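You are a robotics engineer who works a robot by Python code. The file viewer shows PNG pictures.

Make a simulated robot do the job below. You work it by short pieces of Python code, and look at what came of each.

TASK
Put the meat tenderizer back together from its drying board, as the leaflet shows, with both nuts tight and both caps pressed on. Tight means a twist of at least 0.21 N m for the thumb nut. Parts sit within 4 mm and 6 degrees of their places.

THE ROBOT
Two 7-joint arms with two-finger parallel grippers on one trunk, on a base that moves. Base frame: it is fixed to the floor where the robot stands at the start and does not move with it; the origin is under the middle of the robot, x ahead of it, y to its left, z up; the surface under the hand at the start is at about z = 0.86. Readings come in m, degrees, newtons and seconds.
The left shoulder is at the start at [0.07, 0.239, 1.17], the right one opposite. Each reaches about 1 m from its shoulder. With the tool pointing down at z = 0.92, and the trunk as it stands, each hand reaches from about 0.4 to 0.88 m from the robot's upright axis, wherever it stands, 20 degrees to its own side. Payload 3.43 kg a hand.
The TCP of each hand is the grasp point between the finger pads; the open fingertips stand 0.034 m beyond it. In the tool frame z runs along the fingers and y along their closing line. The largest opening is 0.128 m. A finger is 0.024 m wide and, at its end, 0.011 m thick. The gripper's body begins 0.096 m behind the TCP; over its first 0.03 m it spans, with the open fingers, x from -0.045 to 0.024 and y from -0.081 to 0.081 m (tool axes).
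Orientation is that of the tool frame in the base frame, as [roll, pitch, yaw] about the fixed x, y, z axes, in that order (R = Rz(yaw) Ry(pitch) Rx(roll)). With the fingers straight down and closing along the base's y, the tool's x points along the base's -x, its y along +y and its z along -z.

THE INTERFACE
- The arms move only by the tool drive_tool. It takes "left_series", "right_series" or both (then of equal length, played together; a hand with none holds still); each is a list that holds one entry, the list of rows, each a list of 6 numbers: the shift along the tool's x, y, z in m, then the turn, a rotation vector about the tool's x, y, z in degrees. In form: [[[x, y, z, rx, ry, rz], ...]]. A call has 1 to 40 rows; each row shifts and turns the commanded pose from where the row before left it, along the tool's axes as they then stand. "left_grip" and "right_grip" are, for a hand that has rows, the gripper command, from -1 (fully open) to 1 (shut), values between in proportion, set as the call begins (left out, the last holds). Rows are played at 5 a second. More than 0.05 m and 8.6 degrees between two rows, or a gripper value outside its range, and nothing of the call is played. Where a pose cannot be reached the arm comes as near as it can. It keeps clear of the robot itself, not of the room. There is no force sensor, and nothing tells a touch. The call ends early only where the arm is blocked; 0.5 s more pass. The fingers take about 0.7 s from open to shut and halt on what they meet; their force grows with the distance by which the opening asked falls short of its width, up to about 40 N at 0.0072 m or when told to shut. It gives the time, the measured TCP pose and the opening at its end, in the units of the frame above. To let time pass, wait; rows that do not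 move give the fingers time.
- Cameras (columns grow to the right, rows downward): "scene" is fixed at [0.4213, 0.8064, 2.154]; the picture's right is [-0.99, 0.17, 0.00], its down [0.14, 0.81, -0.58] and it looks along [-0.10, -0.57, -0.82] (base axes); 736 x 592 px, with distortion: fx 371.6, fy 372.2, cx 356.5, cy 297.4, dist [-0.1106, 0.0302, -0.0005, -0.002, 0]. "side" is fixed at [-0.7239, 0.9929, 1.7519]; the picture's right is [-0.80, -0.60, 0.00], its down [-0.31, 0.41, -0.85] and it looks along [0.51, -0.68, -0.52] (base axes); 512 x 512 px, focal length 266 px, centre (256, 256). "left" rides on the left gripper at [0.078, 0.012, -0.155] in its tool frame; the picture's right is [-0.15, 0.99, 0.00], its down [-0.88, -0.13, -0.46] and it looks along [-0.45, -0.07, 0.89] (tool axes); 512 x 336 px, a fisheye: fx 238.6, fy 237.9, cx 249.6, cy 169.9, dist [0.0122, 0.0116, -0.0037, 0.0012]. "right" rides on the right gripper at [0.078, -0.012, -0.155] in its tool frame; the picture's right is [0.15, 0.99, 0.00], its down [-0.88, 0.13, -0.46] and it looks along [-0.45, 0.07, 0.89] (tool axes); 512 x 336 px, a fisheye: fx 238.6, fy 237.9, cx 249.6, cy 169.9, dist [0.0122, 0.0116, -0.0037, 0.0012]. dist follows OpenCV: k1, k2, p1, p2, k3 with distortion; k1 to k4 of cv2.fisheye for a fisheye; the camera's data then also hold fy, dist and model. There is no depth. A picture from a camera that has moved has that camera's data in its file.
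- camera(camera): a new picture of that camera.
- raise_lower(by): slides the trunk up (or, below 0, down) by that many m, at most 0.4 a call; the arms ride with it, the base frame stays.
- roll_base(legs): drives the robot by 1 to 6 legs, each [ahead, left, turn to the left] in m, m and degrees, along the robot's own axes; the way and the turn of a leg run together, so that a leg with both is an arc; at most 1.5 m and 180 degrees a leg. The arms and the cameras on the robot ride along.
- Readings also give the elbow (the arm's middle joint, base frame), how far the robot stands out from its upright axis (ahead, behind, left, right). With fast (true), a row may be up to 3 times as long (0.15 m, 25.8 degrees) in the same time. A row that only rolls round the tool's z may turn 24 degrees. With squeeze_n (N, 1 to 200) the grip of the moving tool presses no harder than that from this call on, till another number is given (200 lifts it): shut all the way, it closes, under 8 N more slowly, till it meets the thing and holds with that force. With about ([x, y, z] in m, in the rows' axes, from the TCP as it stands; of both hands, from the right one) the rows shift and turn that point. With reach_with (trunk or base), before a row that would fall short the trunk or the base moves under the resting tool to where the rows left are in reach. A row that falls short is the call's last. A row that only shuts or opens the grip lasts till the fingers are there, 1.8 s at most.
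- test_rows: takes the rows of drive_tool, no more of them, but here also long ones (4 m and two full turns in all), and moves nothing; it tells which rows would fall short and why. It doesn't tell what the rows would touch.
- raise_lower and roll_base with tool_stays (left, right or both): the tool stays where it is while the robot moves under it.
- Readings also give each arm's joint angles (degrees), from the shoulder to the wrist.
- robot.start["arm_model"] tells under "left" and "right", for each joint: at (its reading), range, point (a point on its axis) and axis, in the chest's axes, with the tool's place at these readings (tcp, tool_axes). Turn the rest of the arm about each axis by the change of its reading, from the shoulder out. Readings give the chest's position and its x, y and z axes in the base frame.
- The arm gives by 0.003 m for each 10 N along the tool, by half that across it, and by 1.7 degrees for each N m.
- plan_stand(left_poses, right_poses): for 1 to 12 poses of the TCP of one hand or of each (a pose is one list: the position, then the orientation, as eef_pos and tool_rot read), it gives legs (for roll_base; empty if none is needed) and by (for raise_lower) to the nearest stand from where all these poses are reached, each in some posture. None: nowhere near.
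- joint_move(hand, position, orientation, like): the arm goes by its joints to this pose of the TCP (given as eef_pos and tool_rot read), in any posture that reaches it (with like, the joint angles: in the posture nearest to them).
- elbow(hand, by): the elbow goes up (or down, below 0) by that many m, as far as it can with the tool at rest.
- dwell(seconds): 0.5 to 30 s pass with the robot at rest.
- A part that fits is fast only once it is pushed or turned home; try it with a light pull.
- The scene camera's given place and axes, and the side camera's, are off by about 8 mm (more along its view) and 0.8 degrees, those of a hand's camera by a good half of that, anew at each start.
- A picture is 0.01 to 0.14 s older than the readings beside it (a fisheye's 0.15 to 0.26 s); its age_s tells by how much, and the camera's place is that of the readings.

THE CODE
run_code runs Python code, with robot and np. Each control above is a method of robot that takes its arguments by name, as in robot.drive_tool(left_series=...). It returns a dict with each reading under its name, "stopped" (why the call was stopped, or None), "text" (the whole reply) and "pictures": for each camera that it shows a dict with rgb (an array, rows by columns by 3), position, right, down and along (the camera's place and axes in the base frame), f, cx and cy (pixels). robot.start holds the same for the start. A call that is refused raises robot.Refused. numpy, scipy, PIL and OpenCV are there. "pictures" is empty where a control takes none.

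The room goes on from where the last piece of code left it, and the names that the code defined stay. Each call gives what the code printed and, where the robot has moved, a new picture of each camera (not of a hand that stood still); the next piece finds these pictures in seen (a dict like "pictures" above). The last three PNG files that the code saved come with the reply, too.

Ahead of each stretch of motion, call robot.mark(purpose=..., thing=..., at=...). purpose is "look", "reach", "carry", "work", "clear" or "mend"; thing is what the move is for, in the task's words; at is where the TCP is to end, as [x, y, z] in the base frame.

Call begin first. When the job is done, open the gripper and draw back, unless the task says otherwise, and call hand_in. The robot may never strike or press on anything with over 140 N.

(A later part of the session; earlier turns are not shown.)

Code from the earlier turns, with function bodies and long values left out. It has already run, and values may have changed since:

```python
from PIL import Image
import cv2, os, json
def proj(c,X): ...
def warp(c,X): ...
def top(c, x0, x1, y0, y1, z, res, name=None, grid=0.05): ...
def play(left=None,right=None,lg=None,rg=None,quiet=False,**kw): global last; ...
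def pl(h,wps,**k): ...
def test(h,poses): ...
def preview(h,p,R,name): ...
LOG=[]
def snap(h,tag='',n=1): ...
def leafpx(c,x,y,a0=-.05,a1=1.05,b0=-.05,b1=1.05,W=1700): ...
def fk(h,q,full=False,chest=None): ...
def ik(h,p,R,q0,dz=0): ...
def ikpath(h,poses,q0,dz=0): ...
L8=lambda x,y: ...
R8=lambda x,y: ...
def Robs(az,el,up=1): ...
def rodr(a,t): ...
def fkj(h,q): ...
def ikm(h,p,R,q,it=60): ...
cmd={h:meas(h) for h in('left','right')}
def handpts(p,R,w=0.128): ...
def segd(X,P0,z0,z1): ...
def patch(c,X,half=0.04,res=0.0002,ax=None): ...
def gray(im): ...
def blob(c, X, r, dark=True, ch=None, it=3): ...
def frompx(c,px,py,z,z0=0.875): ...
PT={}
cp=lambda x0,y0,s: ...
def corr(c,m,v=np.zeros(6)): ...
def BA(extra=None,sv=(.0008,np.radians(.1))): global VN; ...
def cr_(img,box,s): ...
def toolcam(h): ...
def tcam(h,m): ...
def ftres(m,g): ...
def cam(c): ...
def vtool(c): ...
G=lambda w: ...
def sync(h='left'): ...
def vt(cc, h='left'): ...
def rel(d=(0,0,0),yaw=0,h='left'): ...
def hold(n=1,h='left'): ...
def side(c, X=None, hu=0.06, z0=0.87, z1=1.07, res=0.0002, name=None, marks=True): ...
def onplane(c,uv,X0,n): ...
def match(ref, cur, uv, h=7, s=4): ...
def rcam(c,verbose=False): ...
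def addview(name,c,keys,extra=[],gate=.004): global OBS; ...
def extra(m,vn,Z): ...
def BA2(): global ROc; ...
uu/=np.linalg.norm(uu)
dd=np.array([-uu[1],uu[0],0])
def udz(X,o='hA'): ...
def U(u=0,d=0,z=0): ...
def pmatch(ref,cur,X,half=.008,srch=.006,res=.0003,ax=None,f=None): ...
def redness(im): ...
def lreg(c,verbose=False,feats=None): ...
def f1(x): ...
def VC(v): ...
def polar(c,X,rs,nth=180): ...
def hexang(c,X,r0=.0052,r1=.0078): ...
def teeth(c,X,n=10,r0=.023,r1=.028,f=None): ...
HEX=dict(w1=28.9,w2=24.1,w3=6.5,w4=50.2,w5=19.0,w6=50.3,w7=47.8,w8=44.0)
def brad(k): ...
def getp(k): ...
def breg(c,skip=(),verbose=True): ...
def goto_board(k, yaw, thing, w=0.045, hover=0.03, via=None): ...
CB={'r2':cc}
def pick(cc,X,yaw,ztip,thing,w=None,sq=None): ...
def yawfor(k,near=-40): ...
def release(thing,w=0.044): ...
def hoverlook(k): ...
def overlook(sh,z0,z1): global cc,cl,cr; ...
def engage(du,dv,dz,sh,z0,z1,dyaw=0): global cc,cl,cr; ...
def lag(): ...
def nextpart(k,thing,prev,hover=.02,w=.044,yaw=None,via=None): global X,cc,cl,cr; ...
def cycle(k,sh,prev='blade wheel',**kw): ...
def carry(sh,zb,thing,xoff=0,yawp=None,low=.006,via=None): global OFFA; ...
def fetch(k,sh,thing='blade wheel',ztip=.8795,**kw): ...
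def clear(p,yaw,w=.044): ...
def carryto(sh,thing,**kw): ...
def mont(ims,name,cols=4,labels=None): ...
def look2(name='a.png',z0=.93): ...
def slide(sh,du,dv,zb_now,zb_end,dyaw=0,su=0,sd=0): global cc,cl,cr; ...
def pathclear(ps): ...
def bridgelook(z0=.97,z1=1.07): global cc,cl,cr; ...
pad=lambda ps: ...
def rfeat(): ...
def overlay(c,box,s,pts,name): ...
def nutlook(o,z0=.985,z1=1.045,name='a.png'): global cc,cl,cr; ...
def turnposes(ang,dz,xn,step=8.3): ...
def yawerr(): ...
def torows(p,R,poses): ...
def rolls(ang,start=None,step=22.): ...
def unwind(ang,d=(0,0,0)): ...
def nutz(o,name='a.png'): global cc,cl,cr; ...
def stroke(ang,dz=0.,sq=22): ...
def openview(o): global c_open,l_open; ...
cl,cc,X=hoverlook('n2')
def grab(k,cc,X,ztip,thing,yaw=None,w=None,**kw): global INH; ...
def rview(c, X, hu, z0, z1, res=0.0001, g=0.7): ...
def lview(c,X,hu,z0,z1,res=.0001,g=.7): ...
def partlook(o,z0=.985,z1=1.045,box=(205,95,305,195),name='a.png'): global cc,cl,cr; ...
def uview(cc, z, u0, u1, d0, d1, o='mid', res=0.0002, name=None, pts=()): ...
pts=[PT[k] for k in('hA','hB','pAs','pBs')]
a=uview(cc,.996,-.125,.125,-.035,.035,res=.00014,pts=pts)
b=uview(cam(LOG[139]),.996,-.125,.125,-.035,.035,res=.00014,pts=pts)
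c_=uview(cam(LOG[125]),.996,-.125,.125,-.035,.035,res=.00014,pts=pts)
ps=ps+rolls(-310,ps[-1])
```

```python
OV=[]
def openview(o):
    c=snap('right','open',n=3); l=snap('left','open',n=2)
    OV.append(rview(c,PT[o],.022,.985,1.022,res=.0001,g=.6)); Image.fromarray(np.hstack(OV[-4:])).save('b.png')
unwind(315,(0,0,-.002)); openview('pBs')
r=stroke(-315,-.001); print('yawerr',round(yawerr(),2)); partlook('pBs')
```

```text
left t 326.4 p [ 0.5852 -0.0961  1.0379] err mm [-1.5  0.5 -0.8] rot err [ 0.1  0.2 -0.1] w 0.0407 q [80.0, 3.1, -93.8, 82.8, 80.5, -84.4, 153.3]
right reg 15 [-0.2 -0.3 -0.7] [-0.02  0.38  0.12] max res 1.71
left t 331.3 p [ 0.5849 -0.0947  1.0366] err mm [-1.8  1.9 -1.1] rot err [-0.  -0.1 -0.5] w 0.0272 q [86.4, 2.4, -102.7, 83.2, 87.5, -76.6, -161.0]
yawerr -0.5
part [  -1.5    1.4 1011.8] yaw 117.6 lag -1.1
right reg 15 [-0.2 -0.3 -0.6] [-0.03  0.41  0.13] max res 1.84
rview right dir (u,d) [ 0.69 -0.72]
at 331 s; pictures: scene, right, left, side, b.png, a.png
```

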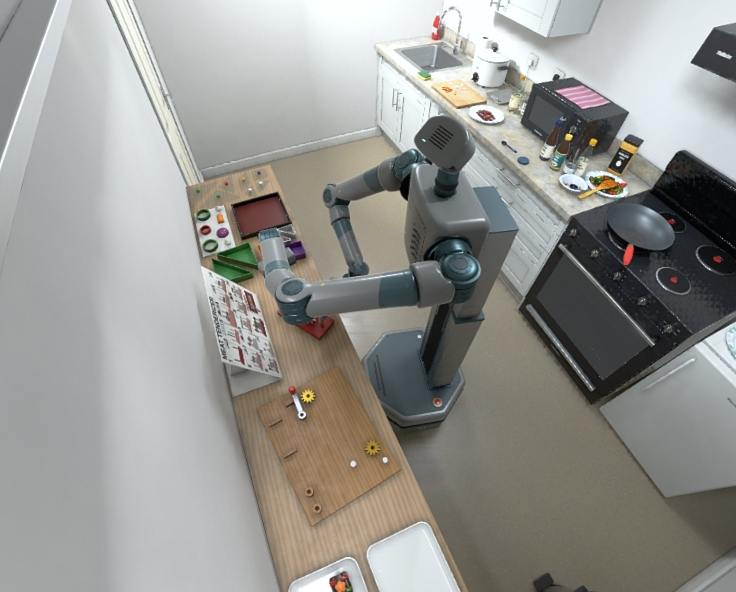

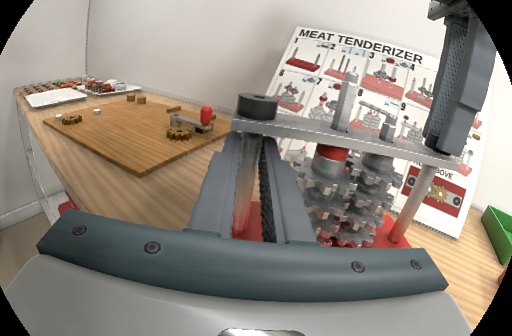

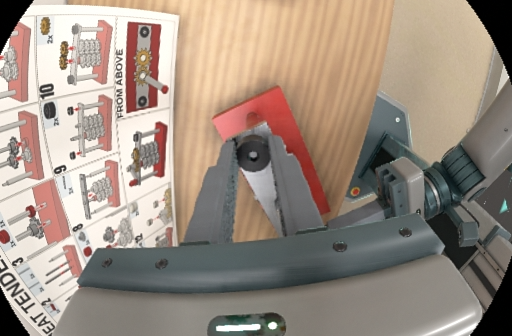

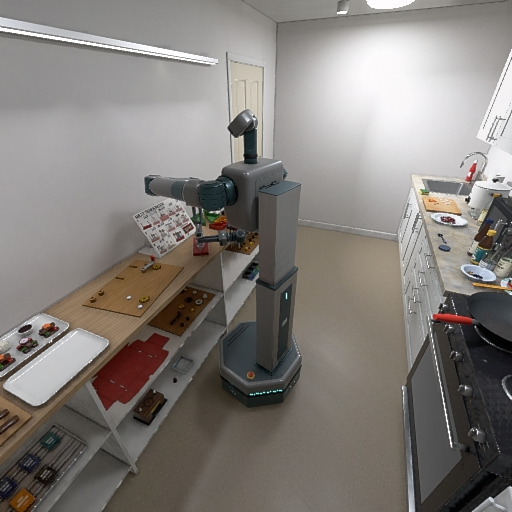

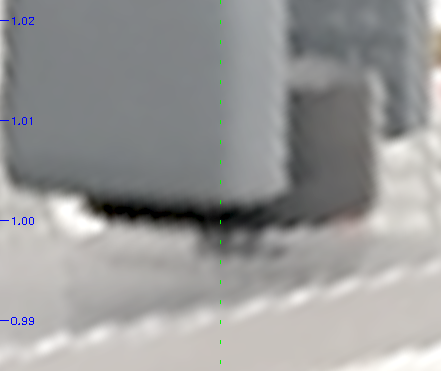

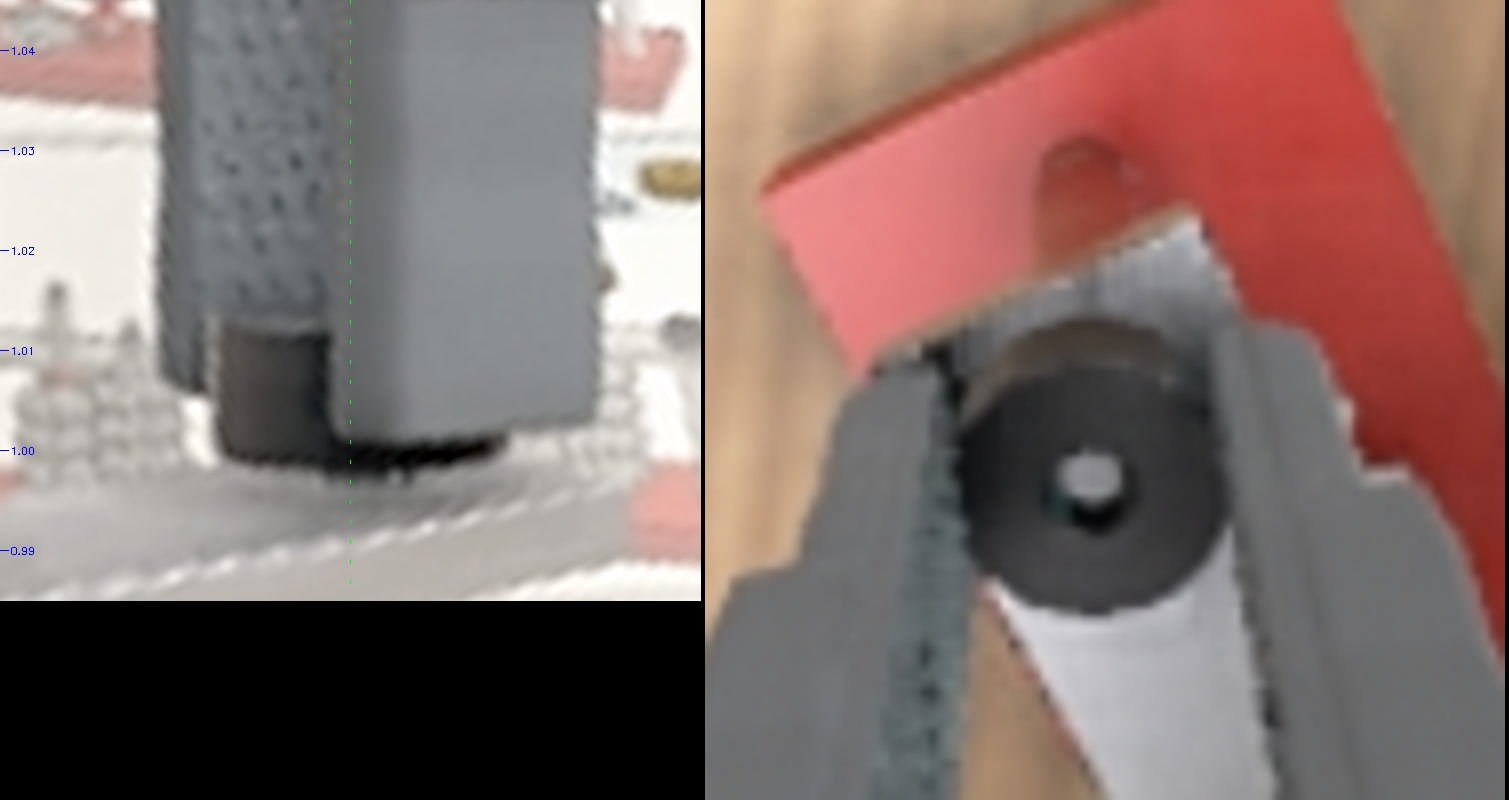

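```python
for i in range(2):
    unwind(315,(0,0,.0004)); openview('pBs')
    r=stroke(-315,-.0008); print('yawerr',round(yawerr(),2))
    if yawerr()>-0.1: break
partlook('pBs')
```

```text
left t 335.7 p [ 0.5852 -0.0965  1.0369] err mm [-1.5  0.1 -1.2] rot err [ 0.1 -0.  -0.5] w 0.0409 q [80.2, 3.0, -93.7, 82.9, 80.5, -84.7, 153.1]
right reg 15 [-0.3 -0.3 -0.7] [-0.03  0.4   0.13] max res 1.72
left t 340.5 p [ 0.5848 -0.0963  1.0363] err mm [-1.9  0.3 -1. ] rot err [-0.  -0.1 -0.3] w 0.0271 q [85.5, 2.4, -102.0, 82.9, 86.5, -77.2, -160.8]
yawerr -0.3
left t 344.9 p [ 0.5861 -0.0958  1.0363] err mm [-0.6  0.8 -1.4] rot err [ 0.1  0.1 -0.6] w 0.041 q [81.0, 3.1, -94.6, 82.8, 81.6, -83.8, 152.9]
right reg 15 [-0.3 -0.4 -0.7] [-0.04  0.44  0.13] max res 1.9
left t 349.9 p [ 0.5854 -0.0957  1.036 ] err mm [-1.3  0.9 -0.9] rot err [-0.1  0.  -0.8] w 0.027 q [85.5, 2.4, -102.4, 82.8, 86.7, -76.7, -161.3]
yawerr -0.8
part [  -0.7    2.7 1010.2] yaw 117.4 lag -0.9
right reg 14 [-0.2 -0.1 -0.6] [0.08 0.37 0.13] max res 2.72
rview right dir (u,d) [ 0.69 -0.72]
at 350 s; pictures: scene, right, side, b.png, a.png
```

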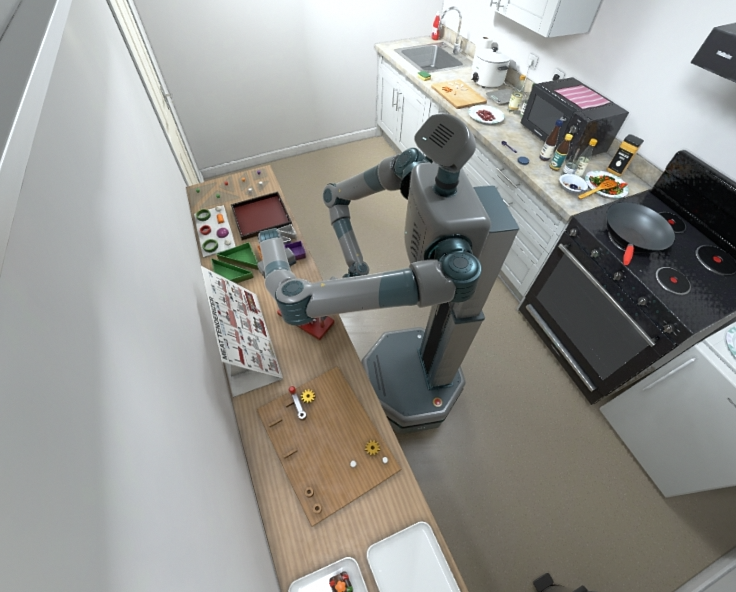

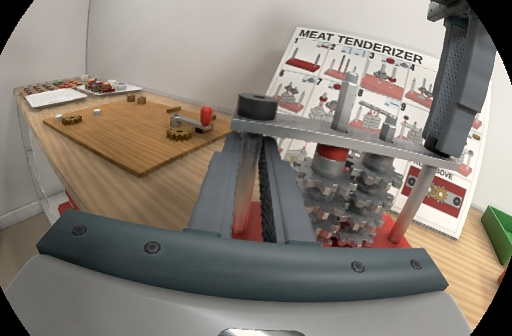

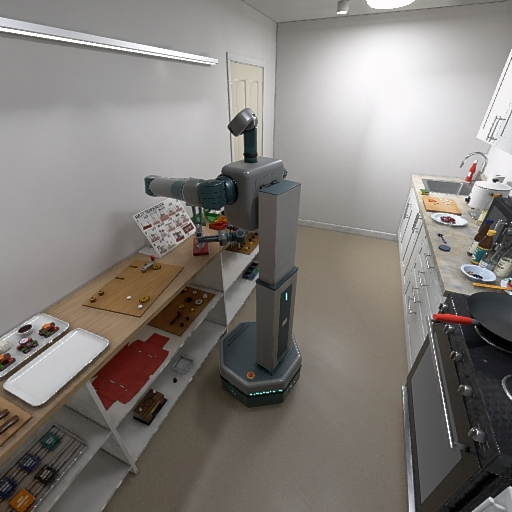

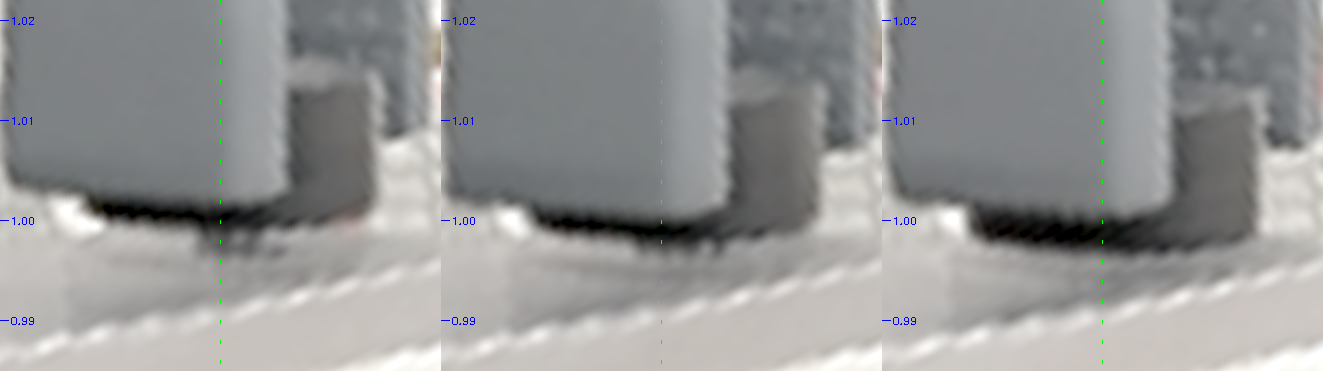

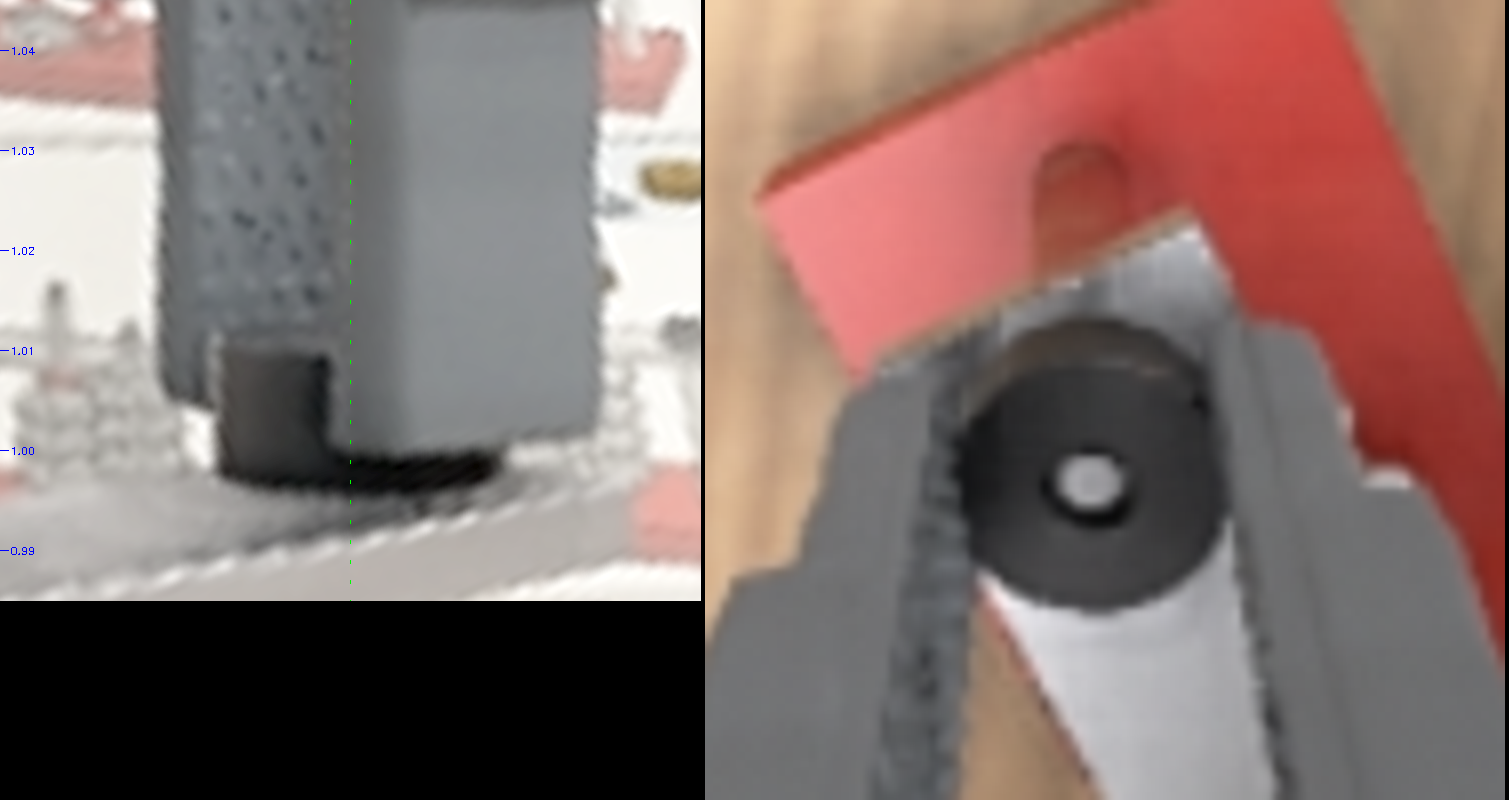

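```python
unwind(315,(0,0,.0006)); openview('pBs')
r=stroke(-205,-.0005,sq=28); print('yawerr',round(yawerr(),2)); tot=205
while yawerr()<0.0 and tot<300:
    r=play(left=rolls(-55)); tot+=55; print('yawerr',round(yawerr(),2),tot)
partlook('pBs')
```

```text
left t 354.3 p [ 0.5851 -0.0972  1.0376] err mm [-1.6 -0.6  0.1] rot err [ 0.   0.1 -0.6] w 0.0409 q [80.7, 2.9, -95.0, 82.5, 81.3, -83.3, 153.0]
right reg 15 [-0.2 -0.2 -0.9] [0.04 0.36 0.15] max res 2.87
left t 358.4 p [ 0.5857 -0.0932  1.0358] err mm [-1.   3.4 -1.2] rot err [ 0.5 -0.   0.2] w 0.0269 q [84.5, 2.5, -100.7, 82.6, 85.5, -78.8, -50.5]
yawerr 0.2
part [  -0.1    3.4 1010.2] yaw -131.5 lag -1.2
right reg 14 [-0.4 -0.4 -0.7] [-0.    0.42  0.15] max res 3.02
rview right dir (u,d) [ 0.69 -0.72]
at 358 s; pictures: scene, right, left, side, b.png, a.png
```

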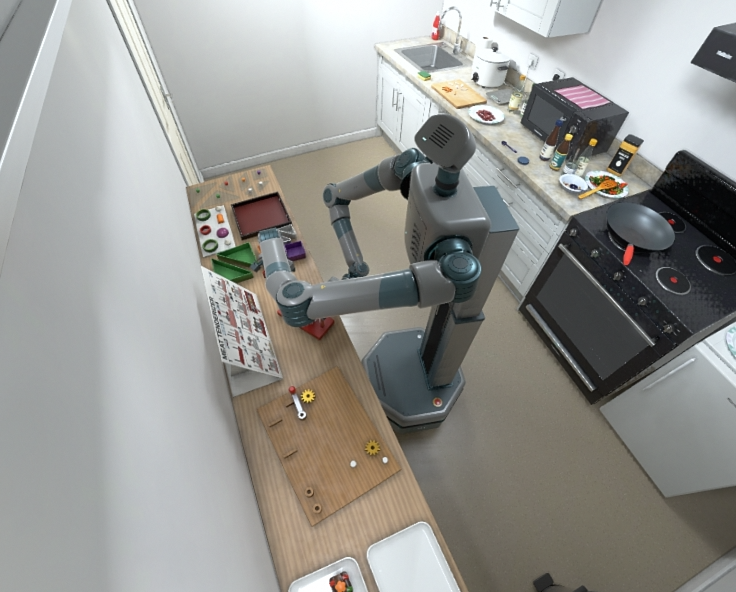

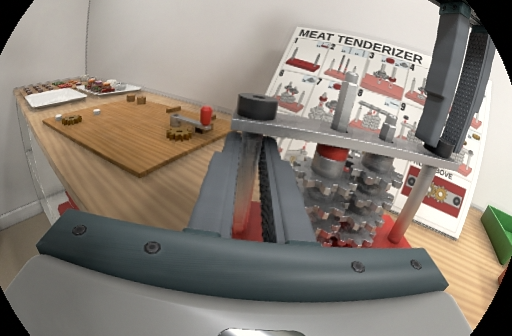

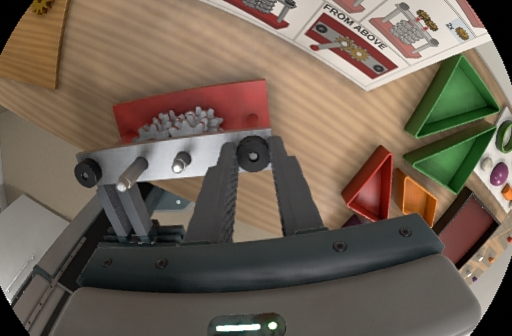

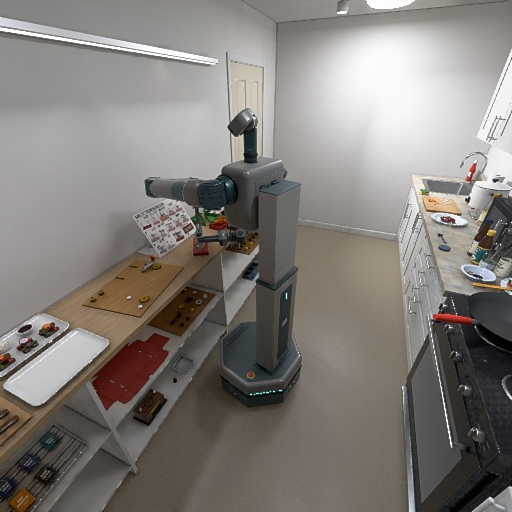

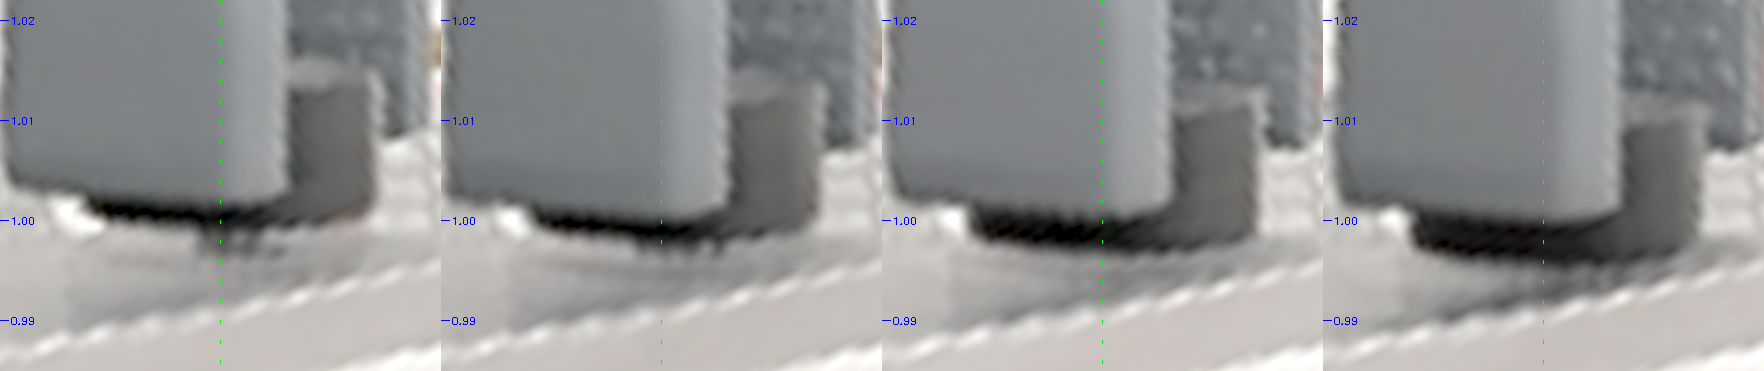

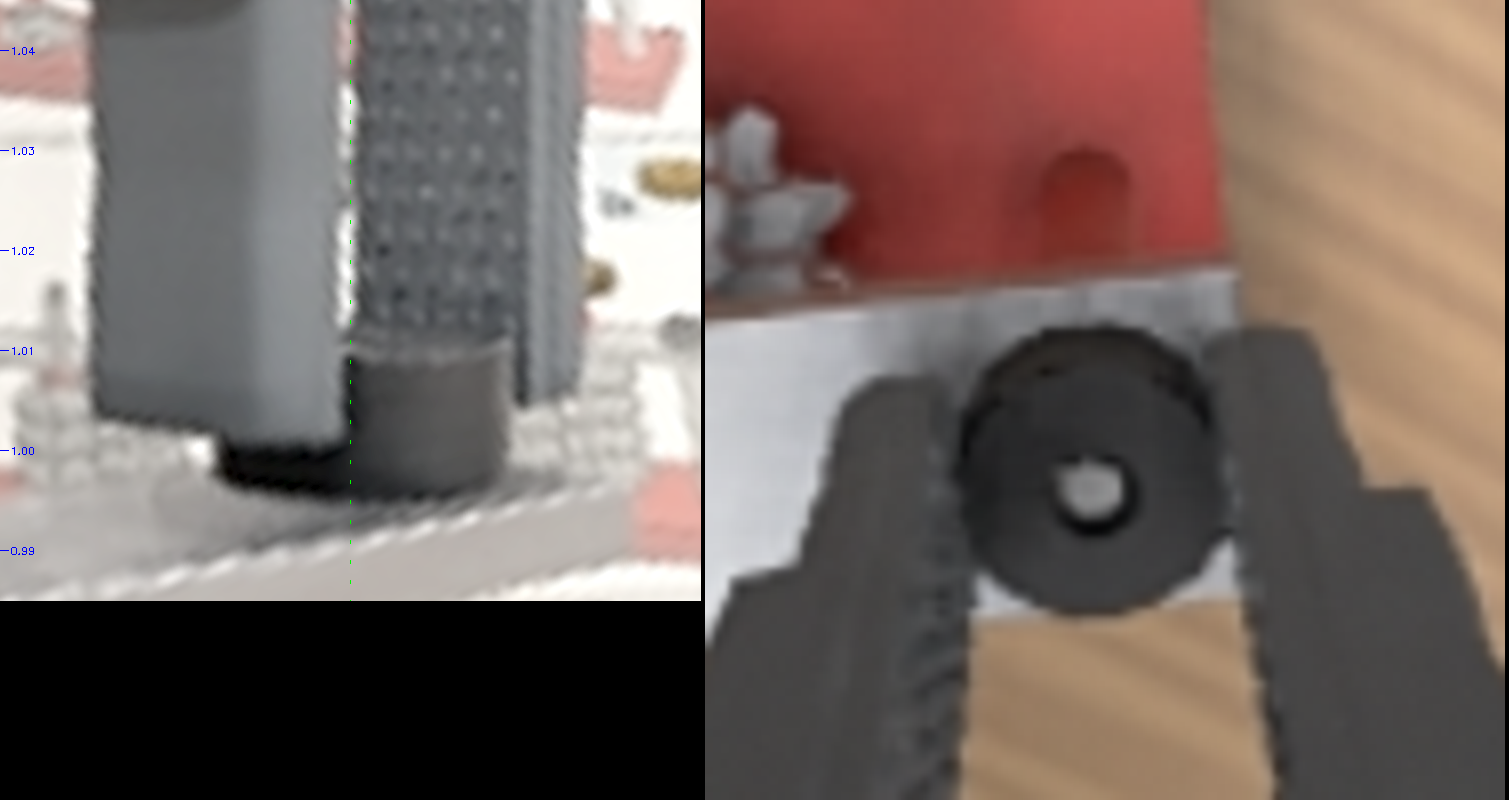

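```python
r=play(left=rolls(-16,step=8),squeeze_n=30); e1=yawerr(); print('yawerr',round(e1,2))
if e1>0:
    robot.mark(purpose='clear',thing='thumb nut',at=[*cmd['left'][0][:2],1.105])
    r=play(left=[rel((0,0,0.0002)),rel((0,0,0.001))],right=hold(1,'right'),lg=G(.046),rg=G(.029),squeeze_n=200); print('yawerr',round(yawerr(),2))
partlook('pBs')
```

```text
left t 359.3 p [ 0.586  -0.0936  1.0357] err mm [-0.7  3.  -1.3] rot err [ 0.5 -0.   0.7] w 0.0269 q [85.7, 2.4, -101.7, 82.8, 86.7, -78.0, -66.0]
yawerr 0.7
left t 360.3 p [ 0.5841 -0.0951  1.0375] err mm [-2.6  1.5 -0.5] rot err [ 0.   0.  -0.4] w 0.0461 q [85.6, 2.4, -101.5, 82.9, 86.8, -77.8, -67.1]
right t 360.3 p [0.4365 0.0064 0.9652] err mm [-1.9 -0.4  1.8] rot err [0.2 0.  0.4] w 0.0287 q [46.4, 35.5, -117.4, 114.8, -76.2, -57.2, -62.3]
yawerr -0.4
part [   0.9   -0.6 1012.8] yaw -148.2 lag -0.5
right reg 15 [ 0.3 -0.4 -0.8] [ 0.02 -0.07 -0.04] max res 2.41
rview right dir (u,d) [ 0.69 -0.72]
at 360 s; pictures: scene, right, left, side, a.png
```

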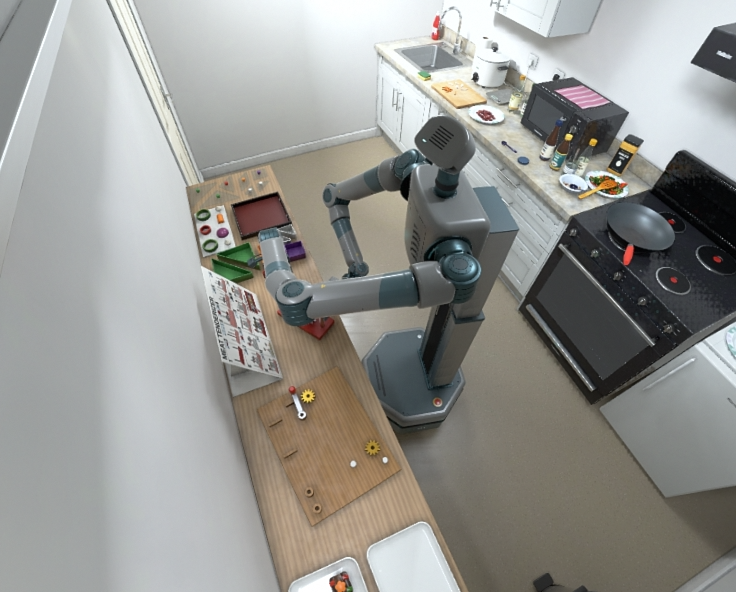

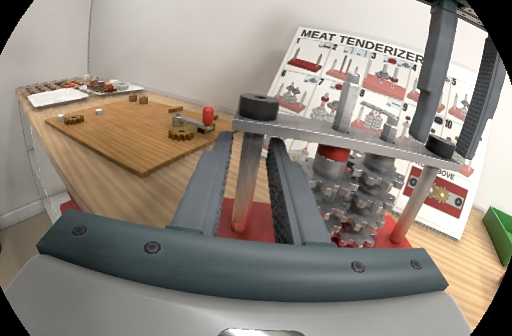

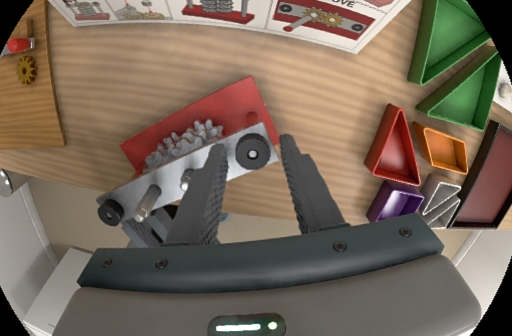

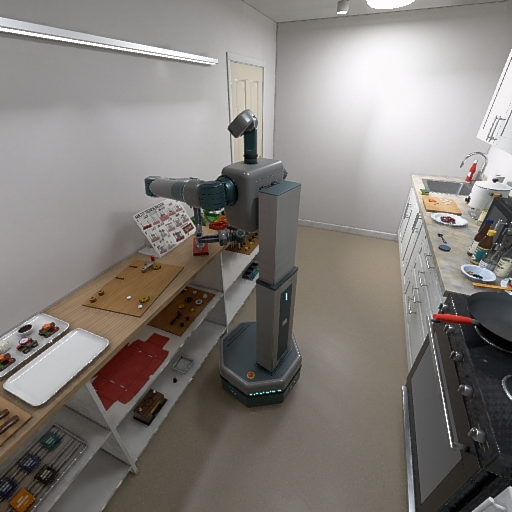

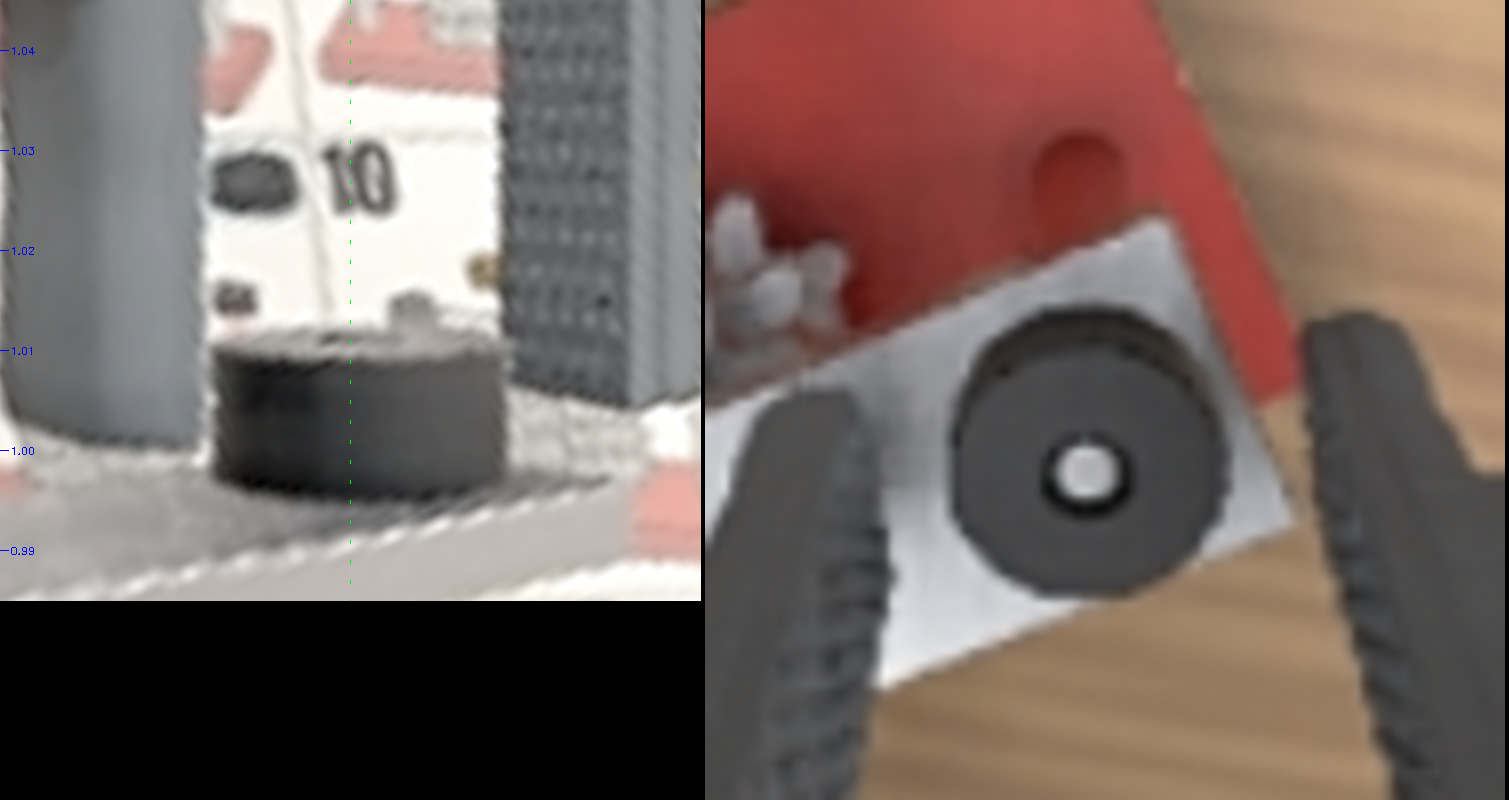

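```python
print(list(CB.keys()), getp('g1'),getp('g2'),HEX.get('g1'),HEX.get('g2'))
def best(X,n=4):
    out=[]
    for c in LOG:
        if c['h']!='left': continue
        c0=cam(c); uv=proj(c0,X); dv=X-c0['position']
        if 10<uv[0]<502 and 8<uv[1]<215 and dv@c0['along']>0: out.append((np.linalg.norm(dv)/max(abs(dv[2])/np.linalg.norm(dv),.1),c['i'],c['tag'],np.round(uv)))
    out.sort(key=lambda a:a[0]); return out[:n]
for k in('g1','g2'):
    b=best(getp(k),6); print(k,b)
    ims=[patch(cam(LOG[i]),getp(k),.033,.0002) for _,i,_,_ in b]
    Image.fromarray(np.hstack(ims)).save(k+'.png')
```

```text
['r2', 'r1', 'w8', 'n2'] [0.337  0.5151 0.883 ] [0.5344 0.3031 0.8831] None 48.3
g1 [(np.float64(0.18955380406946712), 55, 'at blade wheel', array([268.,  61.])), (np.float64(0.18984241351043557), 56, 'holding w5', array([267.,  61.])), (np.float64(0.21980105277435508), 53, 'hover w5', array([258.,  59.])), (np.float64(0.24983013615038502), 118, 'holding bridge', array([111.,  53.])), (np.float64(0.25038920352725874), 117, 'at bridge', array([111.,  53.])), (np.float64(0.26871154793911756), 115, 'hover bridge', array([128.,  51.]))]
g2 [(np.float64(0.33108680233552545), 38, 'holding w7', array([321., 213.])), (np.float64(0.33116860182553787), 37, 'at blade wheel', array([321., 213.])), (np.float64(0.3435903484484162), 35, 'hover w7', array([315., 194.])), (np.float64(0.34788820254737945), 105, 'at blade wheel', array([120., 182.])), (np.float64(0.34875980216037983), 106, 'holding w8', array([120., 183.])), (np.float64(0.35640147691770624), 103, 'hover w8', array([134., 166.]))]
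at 360 s; pictures: g1.png, g2.png
```

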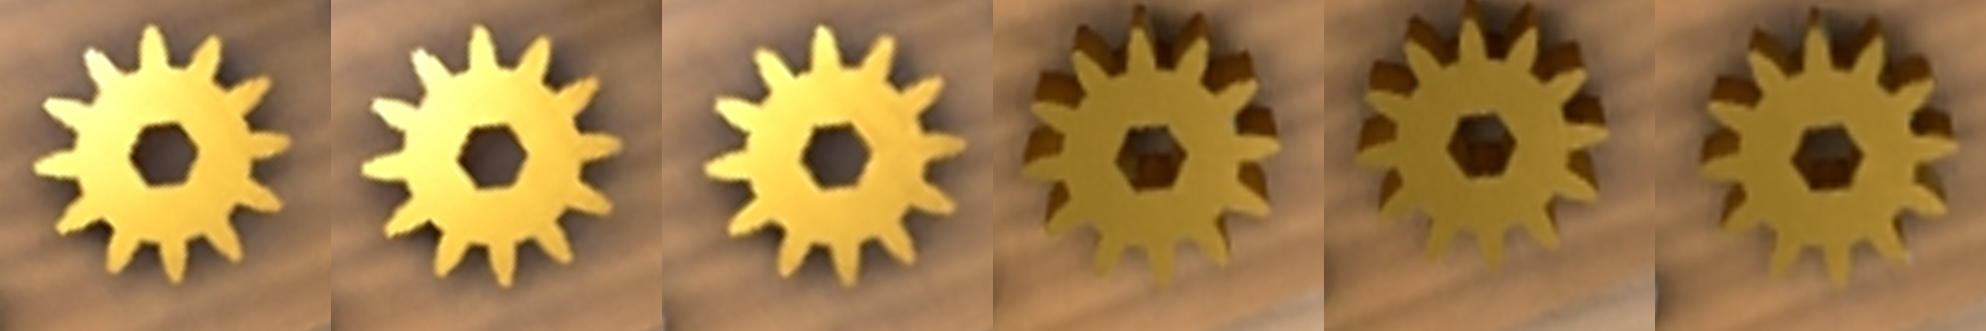

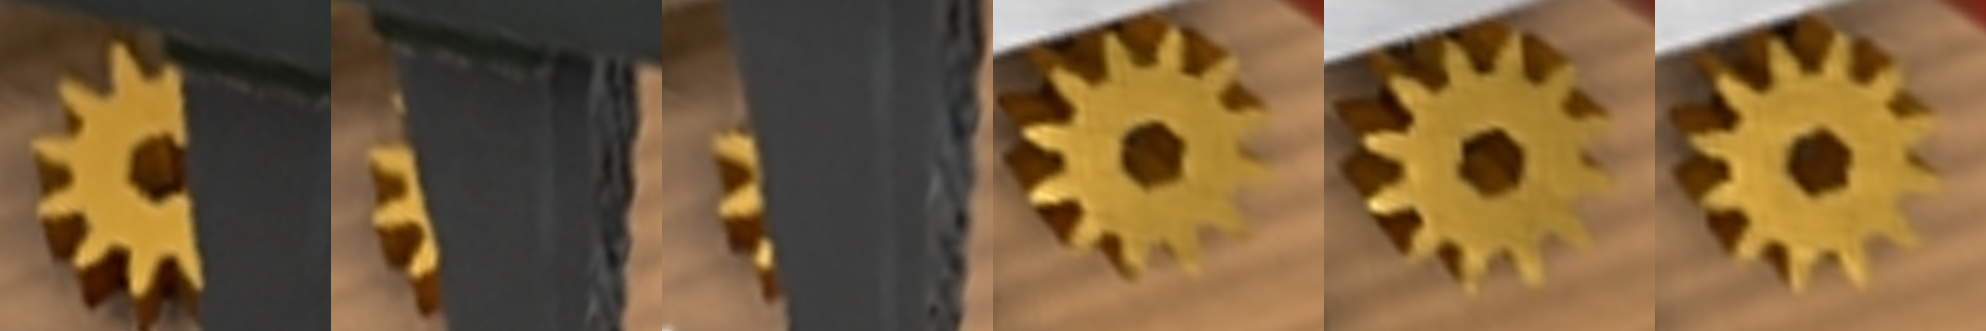

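```python
ls=[c for c in LOG if c['h']=='left'][-3:]; print([(c['i'],c['tag']) for c in ls])
views=[LOG[139],LOG[144],LOG[159],ls[-2]]
rows=[]
for k,z in(('hA',1.034),('hB',1.010)):
    rows.append(np.hstack([uview(cam(c),z,-.012,.012,-.012,.012,o=k,res=.00006) for c in views]))
Image.fromarray(np.vstack(rows)).save('a.png')
ims=[top(c,.47,.65,.24,.42,.883,.0003,grid=.05) for c in(CB['w8'],CB['r2'],cam(LOG[161]))]
Image.fromarray(np.hstack(ims)).save('b.png')
for i in (55,53): 
    c=cam(LOG[i]); uv,Y=blob(c,getp('g1'),.006,it=4); print(np.round(Y,4),hexang(c,Y),teeth(c,Y,12,.019,.024,f=lambda im:im[...,1]-im[...,2]))
for i in (103,105):
    c=cam(LOG[i]); uv,Y=blob(c,getp('g2'),.006,it=4); print(np.round(Y,4),hexang(c,Y),teeth(c,Y,12,.019,.024,f=lambda im:im[...,1]-im[...,2]))
```

```text
[(185, 'open'), (186, 'part'), (188, 'part')]
[0.3391 0.5154 0.883 ] (np.float64(35.19046576102876), np.float64(10.6352686592616)) (np.float64(5.844362346824887), np.float64(24.630604207770133))
[0.3388 0.5134 0.883 ] (np.float64(35.762949710388085), np.float64(10.902430225227054)) (np.float64(5.850157957527064), np.float64(25.198002275972694))
[0.5349 0.3033 0.8831] (np.float64(47.53514749691236), np.float64(6.061810902019069)) (np.float64(19.704220532844957), np.float64(11.229291497275529))
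[0.5365 0.3042 0.8831] (np.float64(49.93654340639891), np.float64(5.67819054601276)) (np.float64(19.59699105313292), np.float64(10.762262753754351))
at 360 s; pictures: a.png, b.png
```

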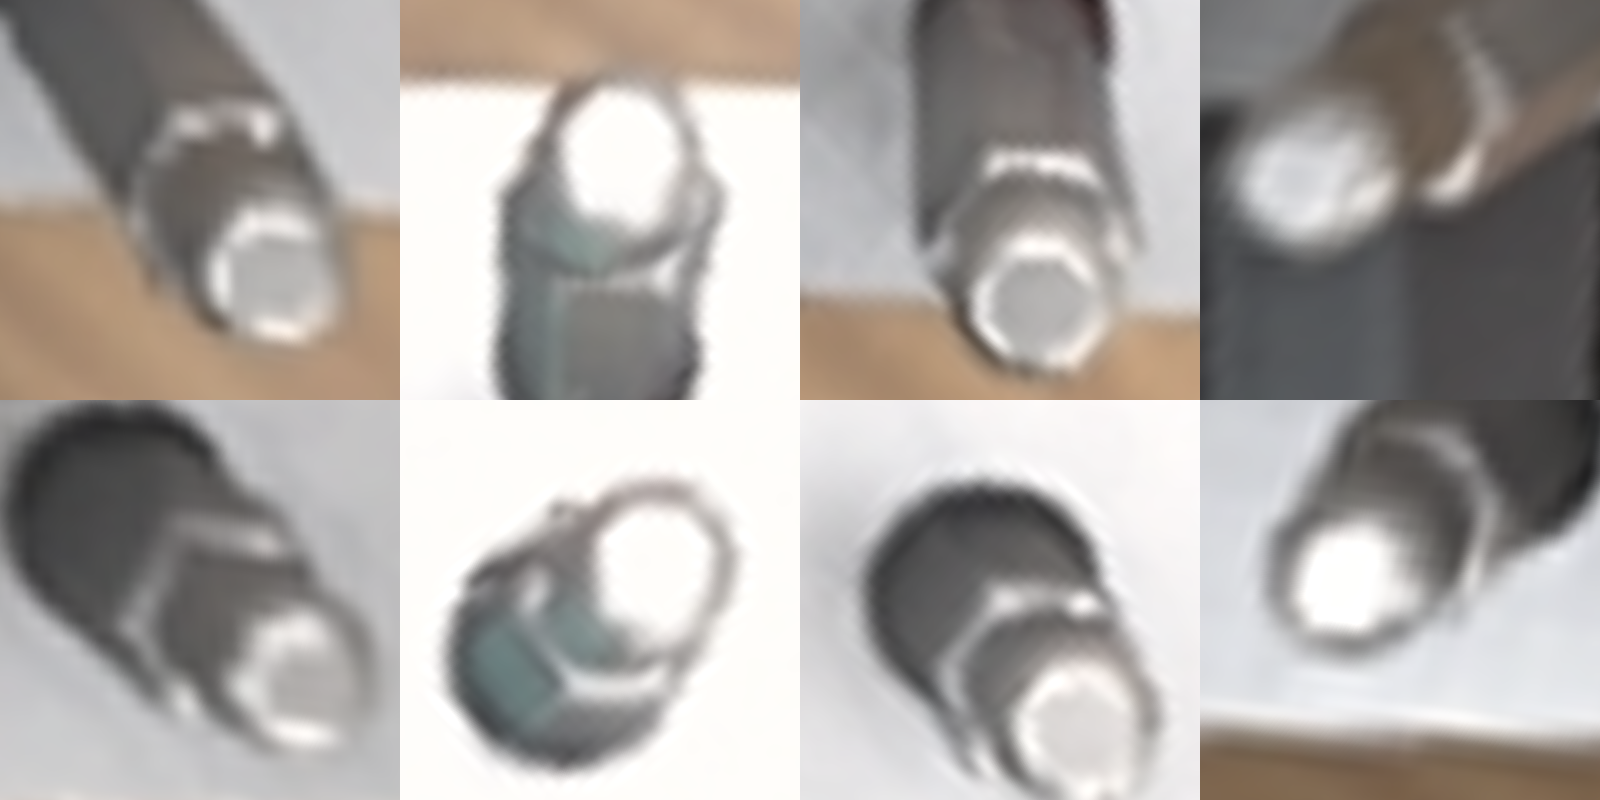

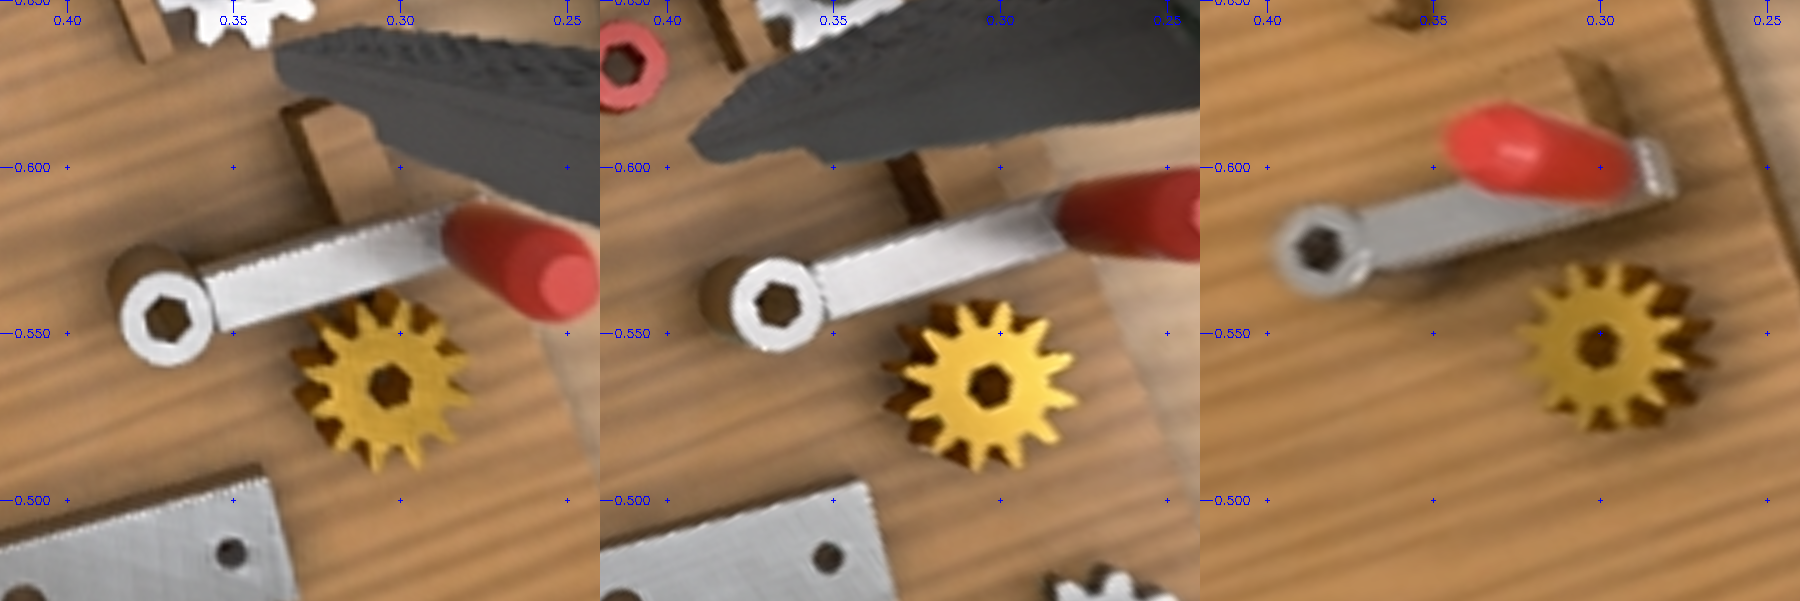

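```python
def gteeth(c,X): return teeth(c,X,12,.019,.024,f=lambda im:im[...,1]-im[...,2])
ps=goto_board('g1',-69.3,'gear',hover=.02); print(len(ps),pathclear(ps))
t=robot.test_rows(left_series=[torows(*cmd['left'],ps)])['text']; assert t.startswith('every'),t
play(left=ps,lg=G(.064))
cl,cc,X=hoverlook('g1'); print('teeth',gteeth(cc,X),X)
cr=snap('right','',n=3)
mont([cv2.resize(cl['rgb'],None,fx=2,fy=2,interpolation=cv2.INTER_CUBIC),patch(cc,X,.04,.00012)],'a.png')
side(cr,hu=.11,z0=.97,z1=1.06,res=.00015,name='b.png')
```

```text
21 0.131
left t 365.7 p [0.338  0.5179 0.9346] err mm [ 3.5  3.3 -3.9] rot err [-0.3 -0.2 -0.4] w 0.0638 q [70.4, 88.8, -110.6, 120.6, 66.4, -56.2, -30.6]
board reg 2 [-1.  -1.1  0.6] [-0.   -0.01 -0.1 ] res {'g1': 0.0, 'k1': 0.0}
seen-cmd [ 2.4  3.8 -4.7] part moved [-0.  0.  0.] hex [36.6, 10.3] teeth  None
teeth (np.float64(5.907506845560202), np.float64(18.57480025834539)) [0.3369 0.5151 0.883 ]
right reg 17 [-0.9 -1.4  0.5] [-0.08 -0.03 -0.11] max res 0.63
at 366 s; pictures: scene, right, left, side, a.png, b.png
```

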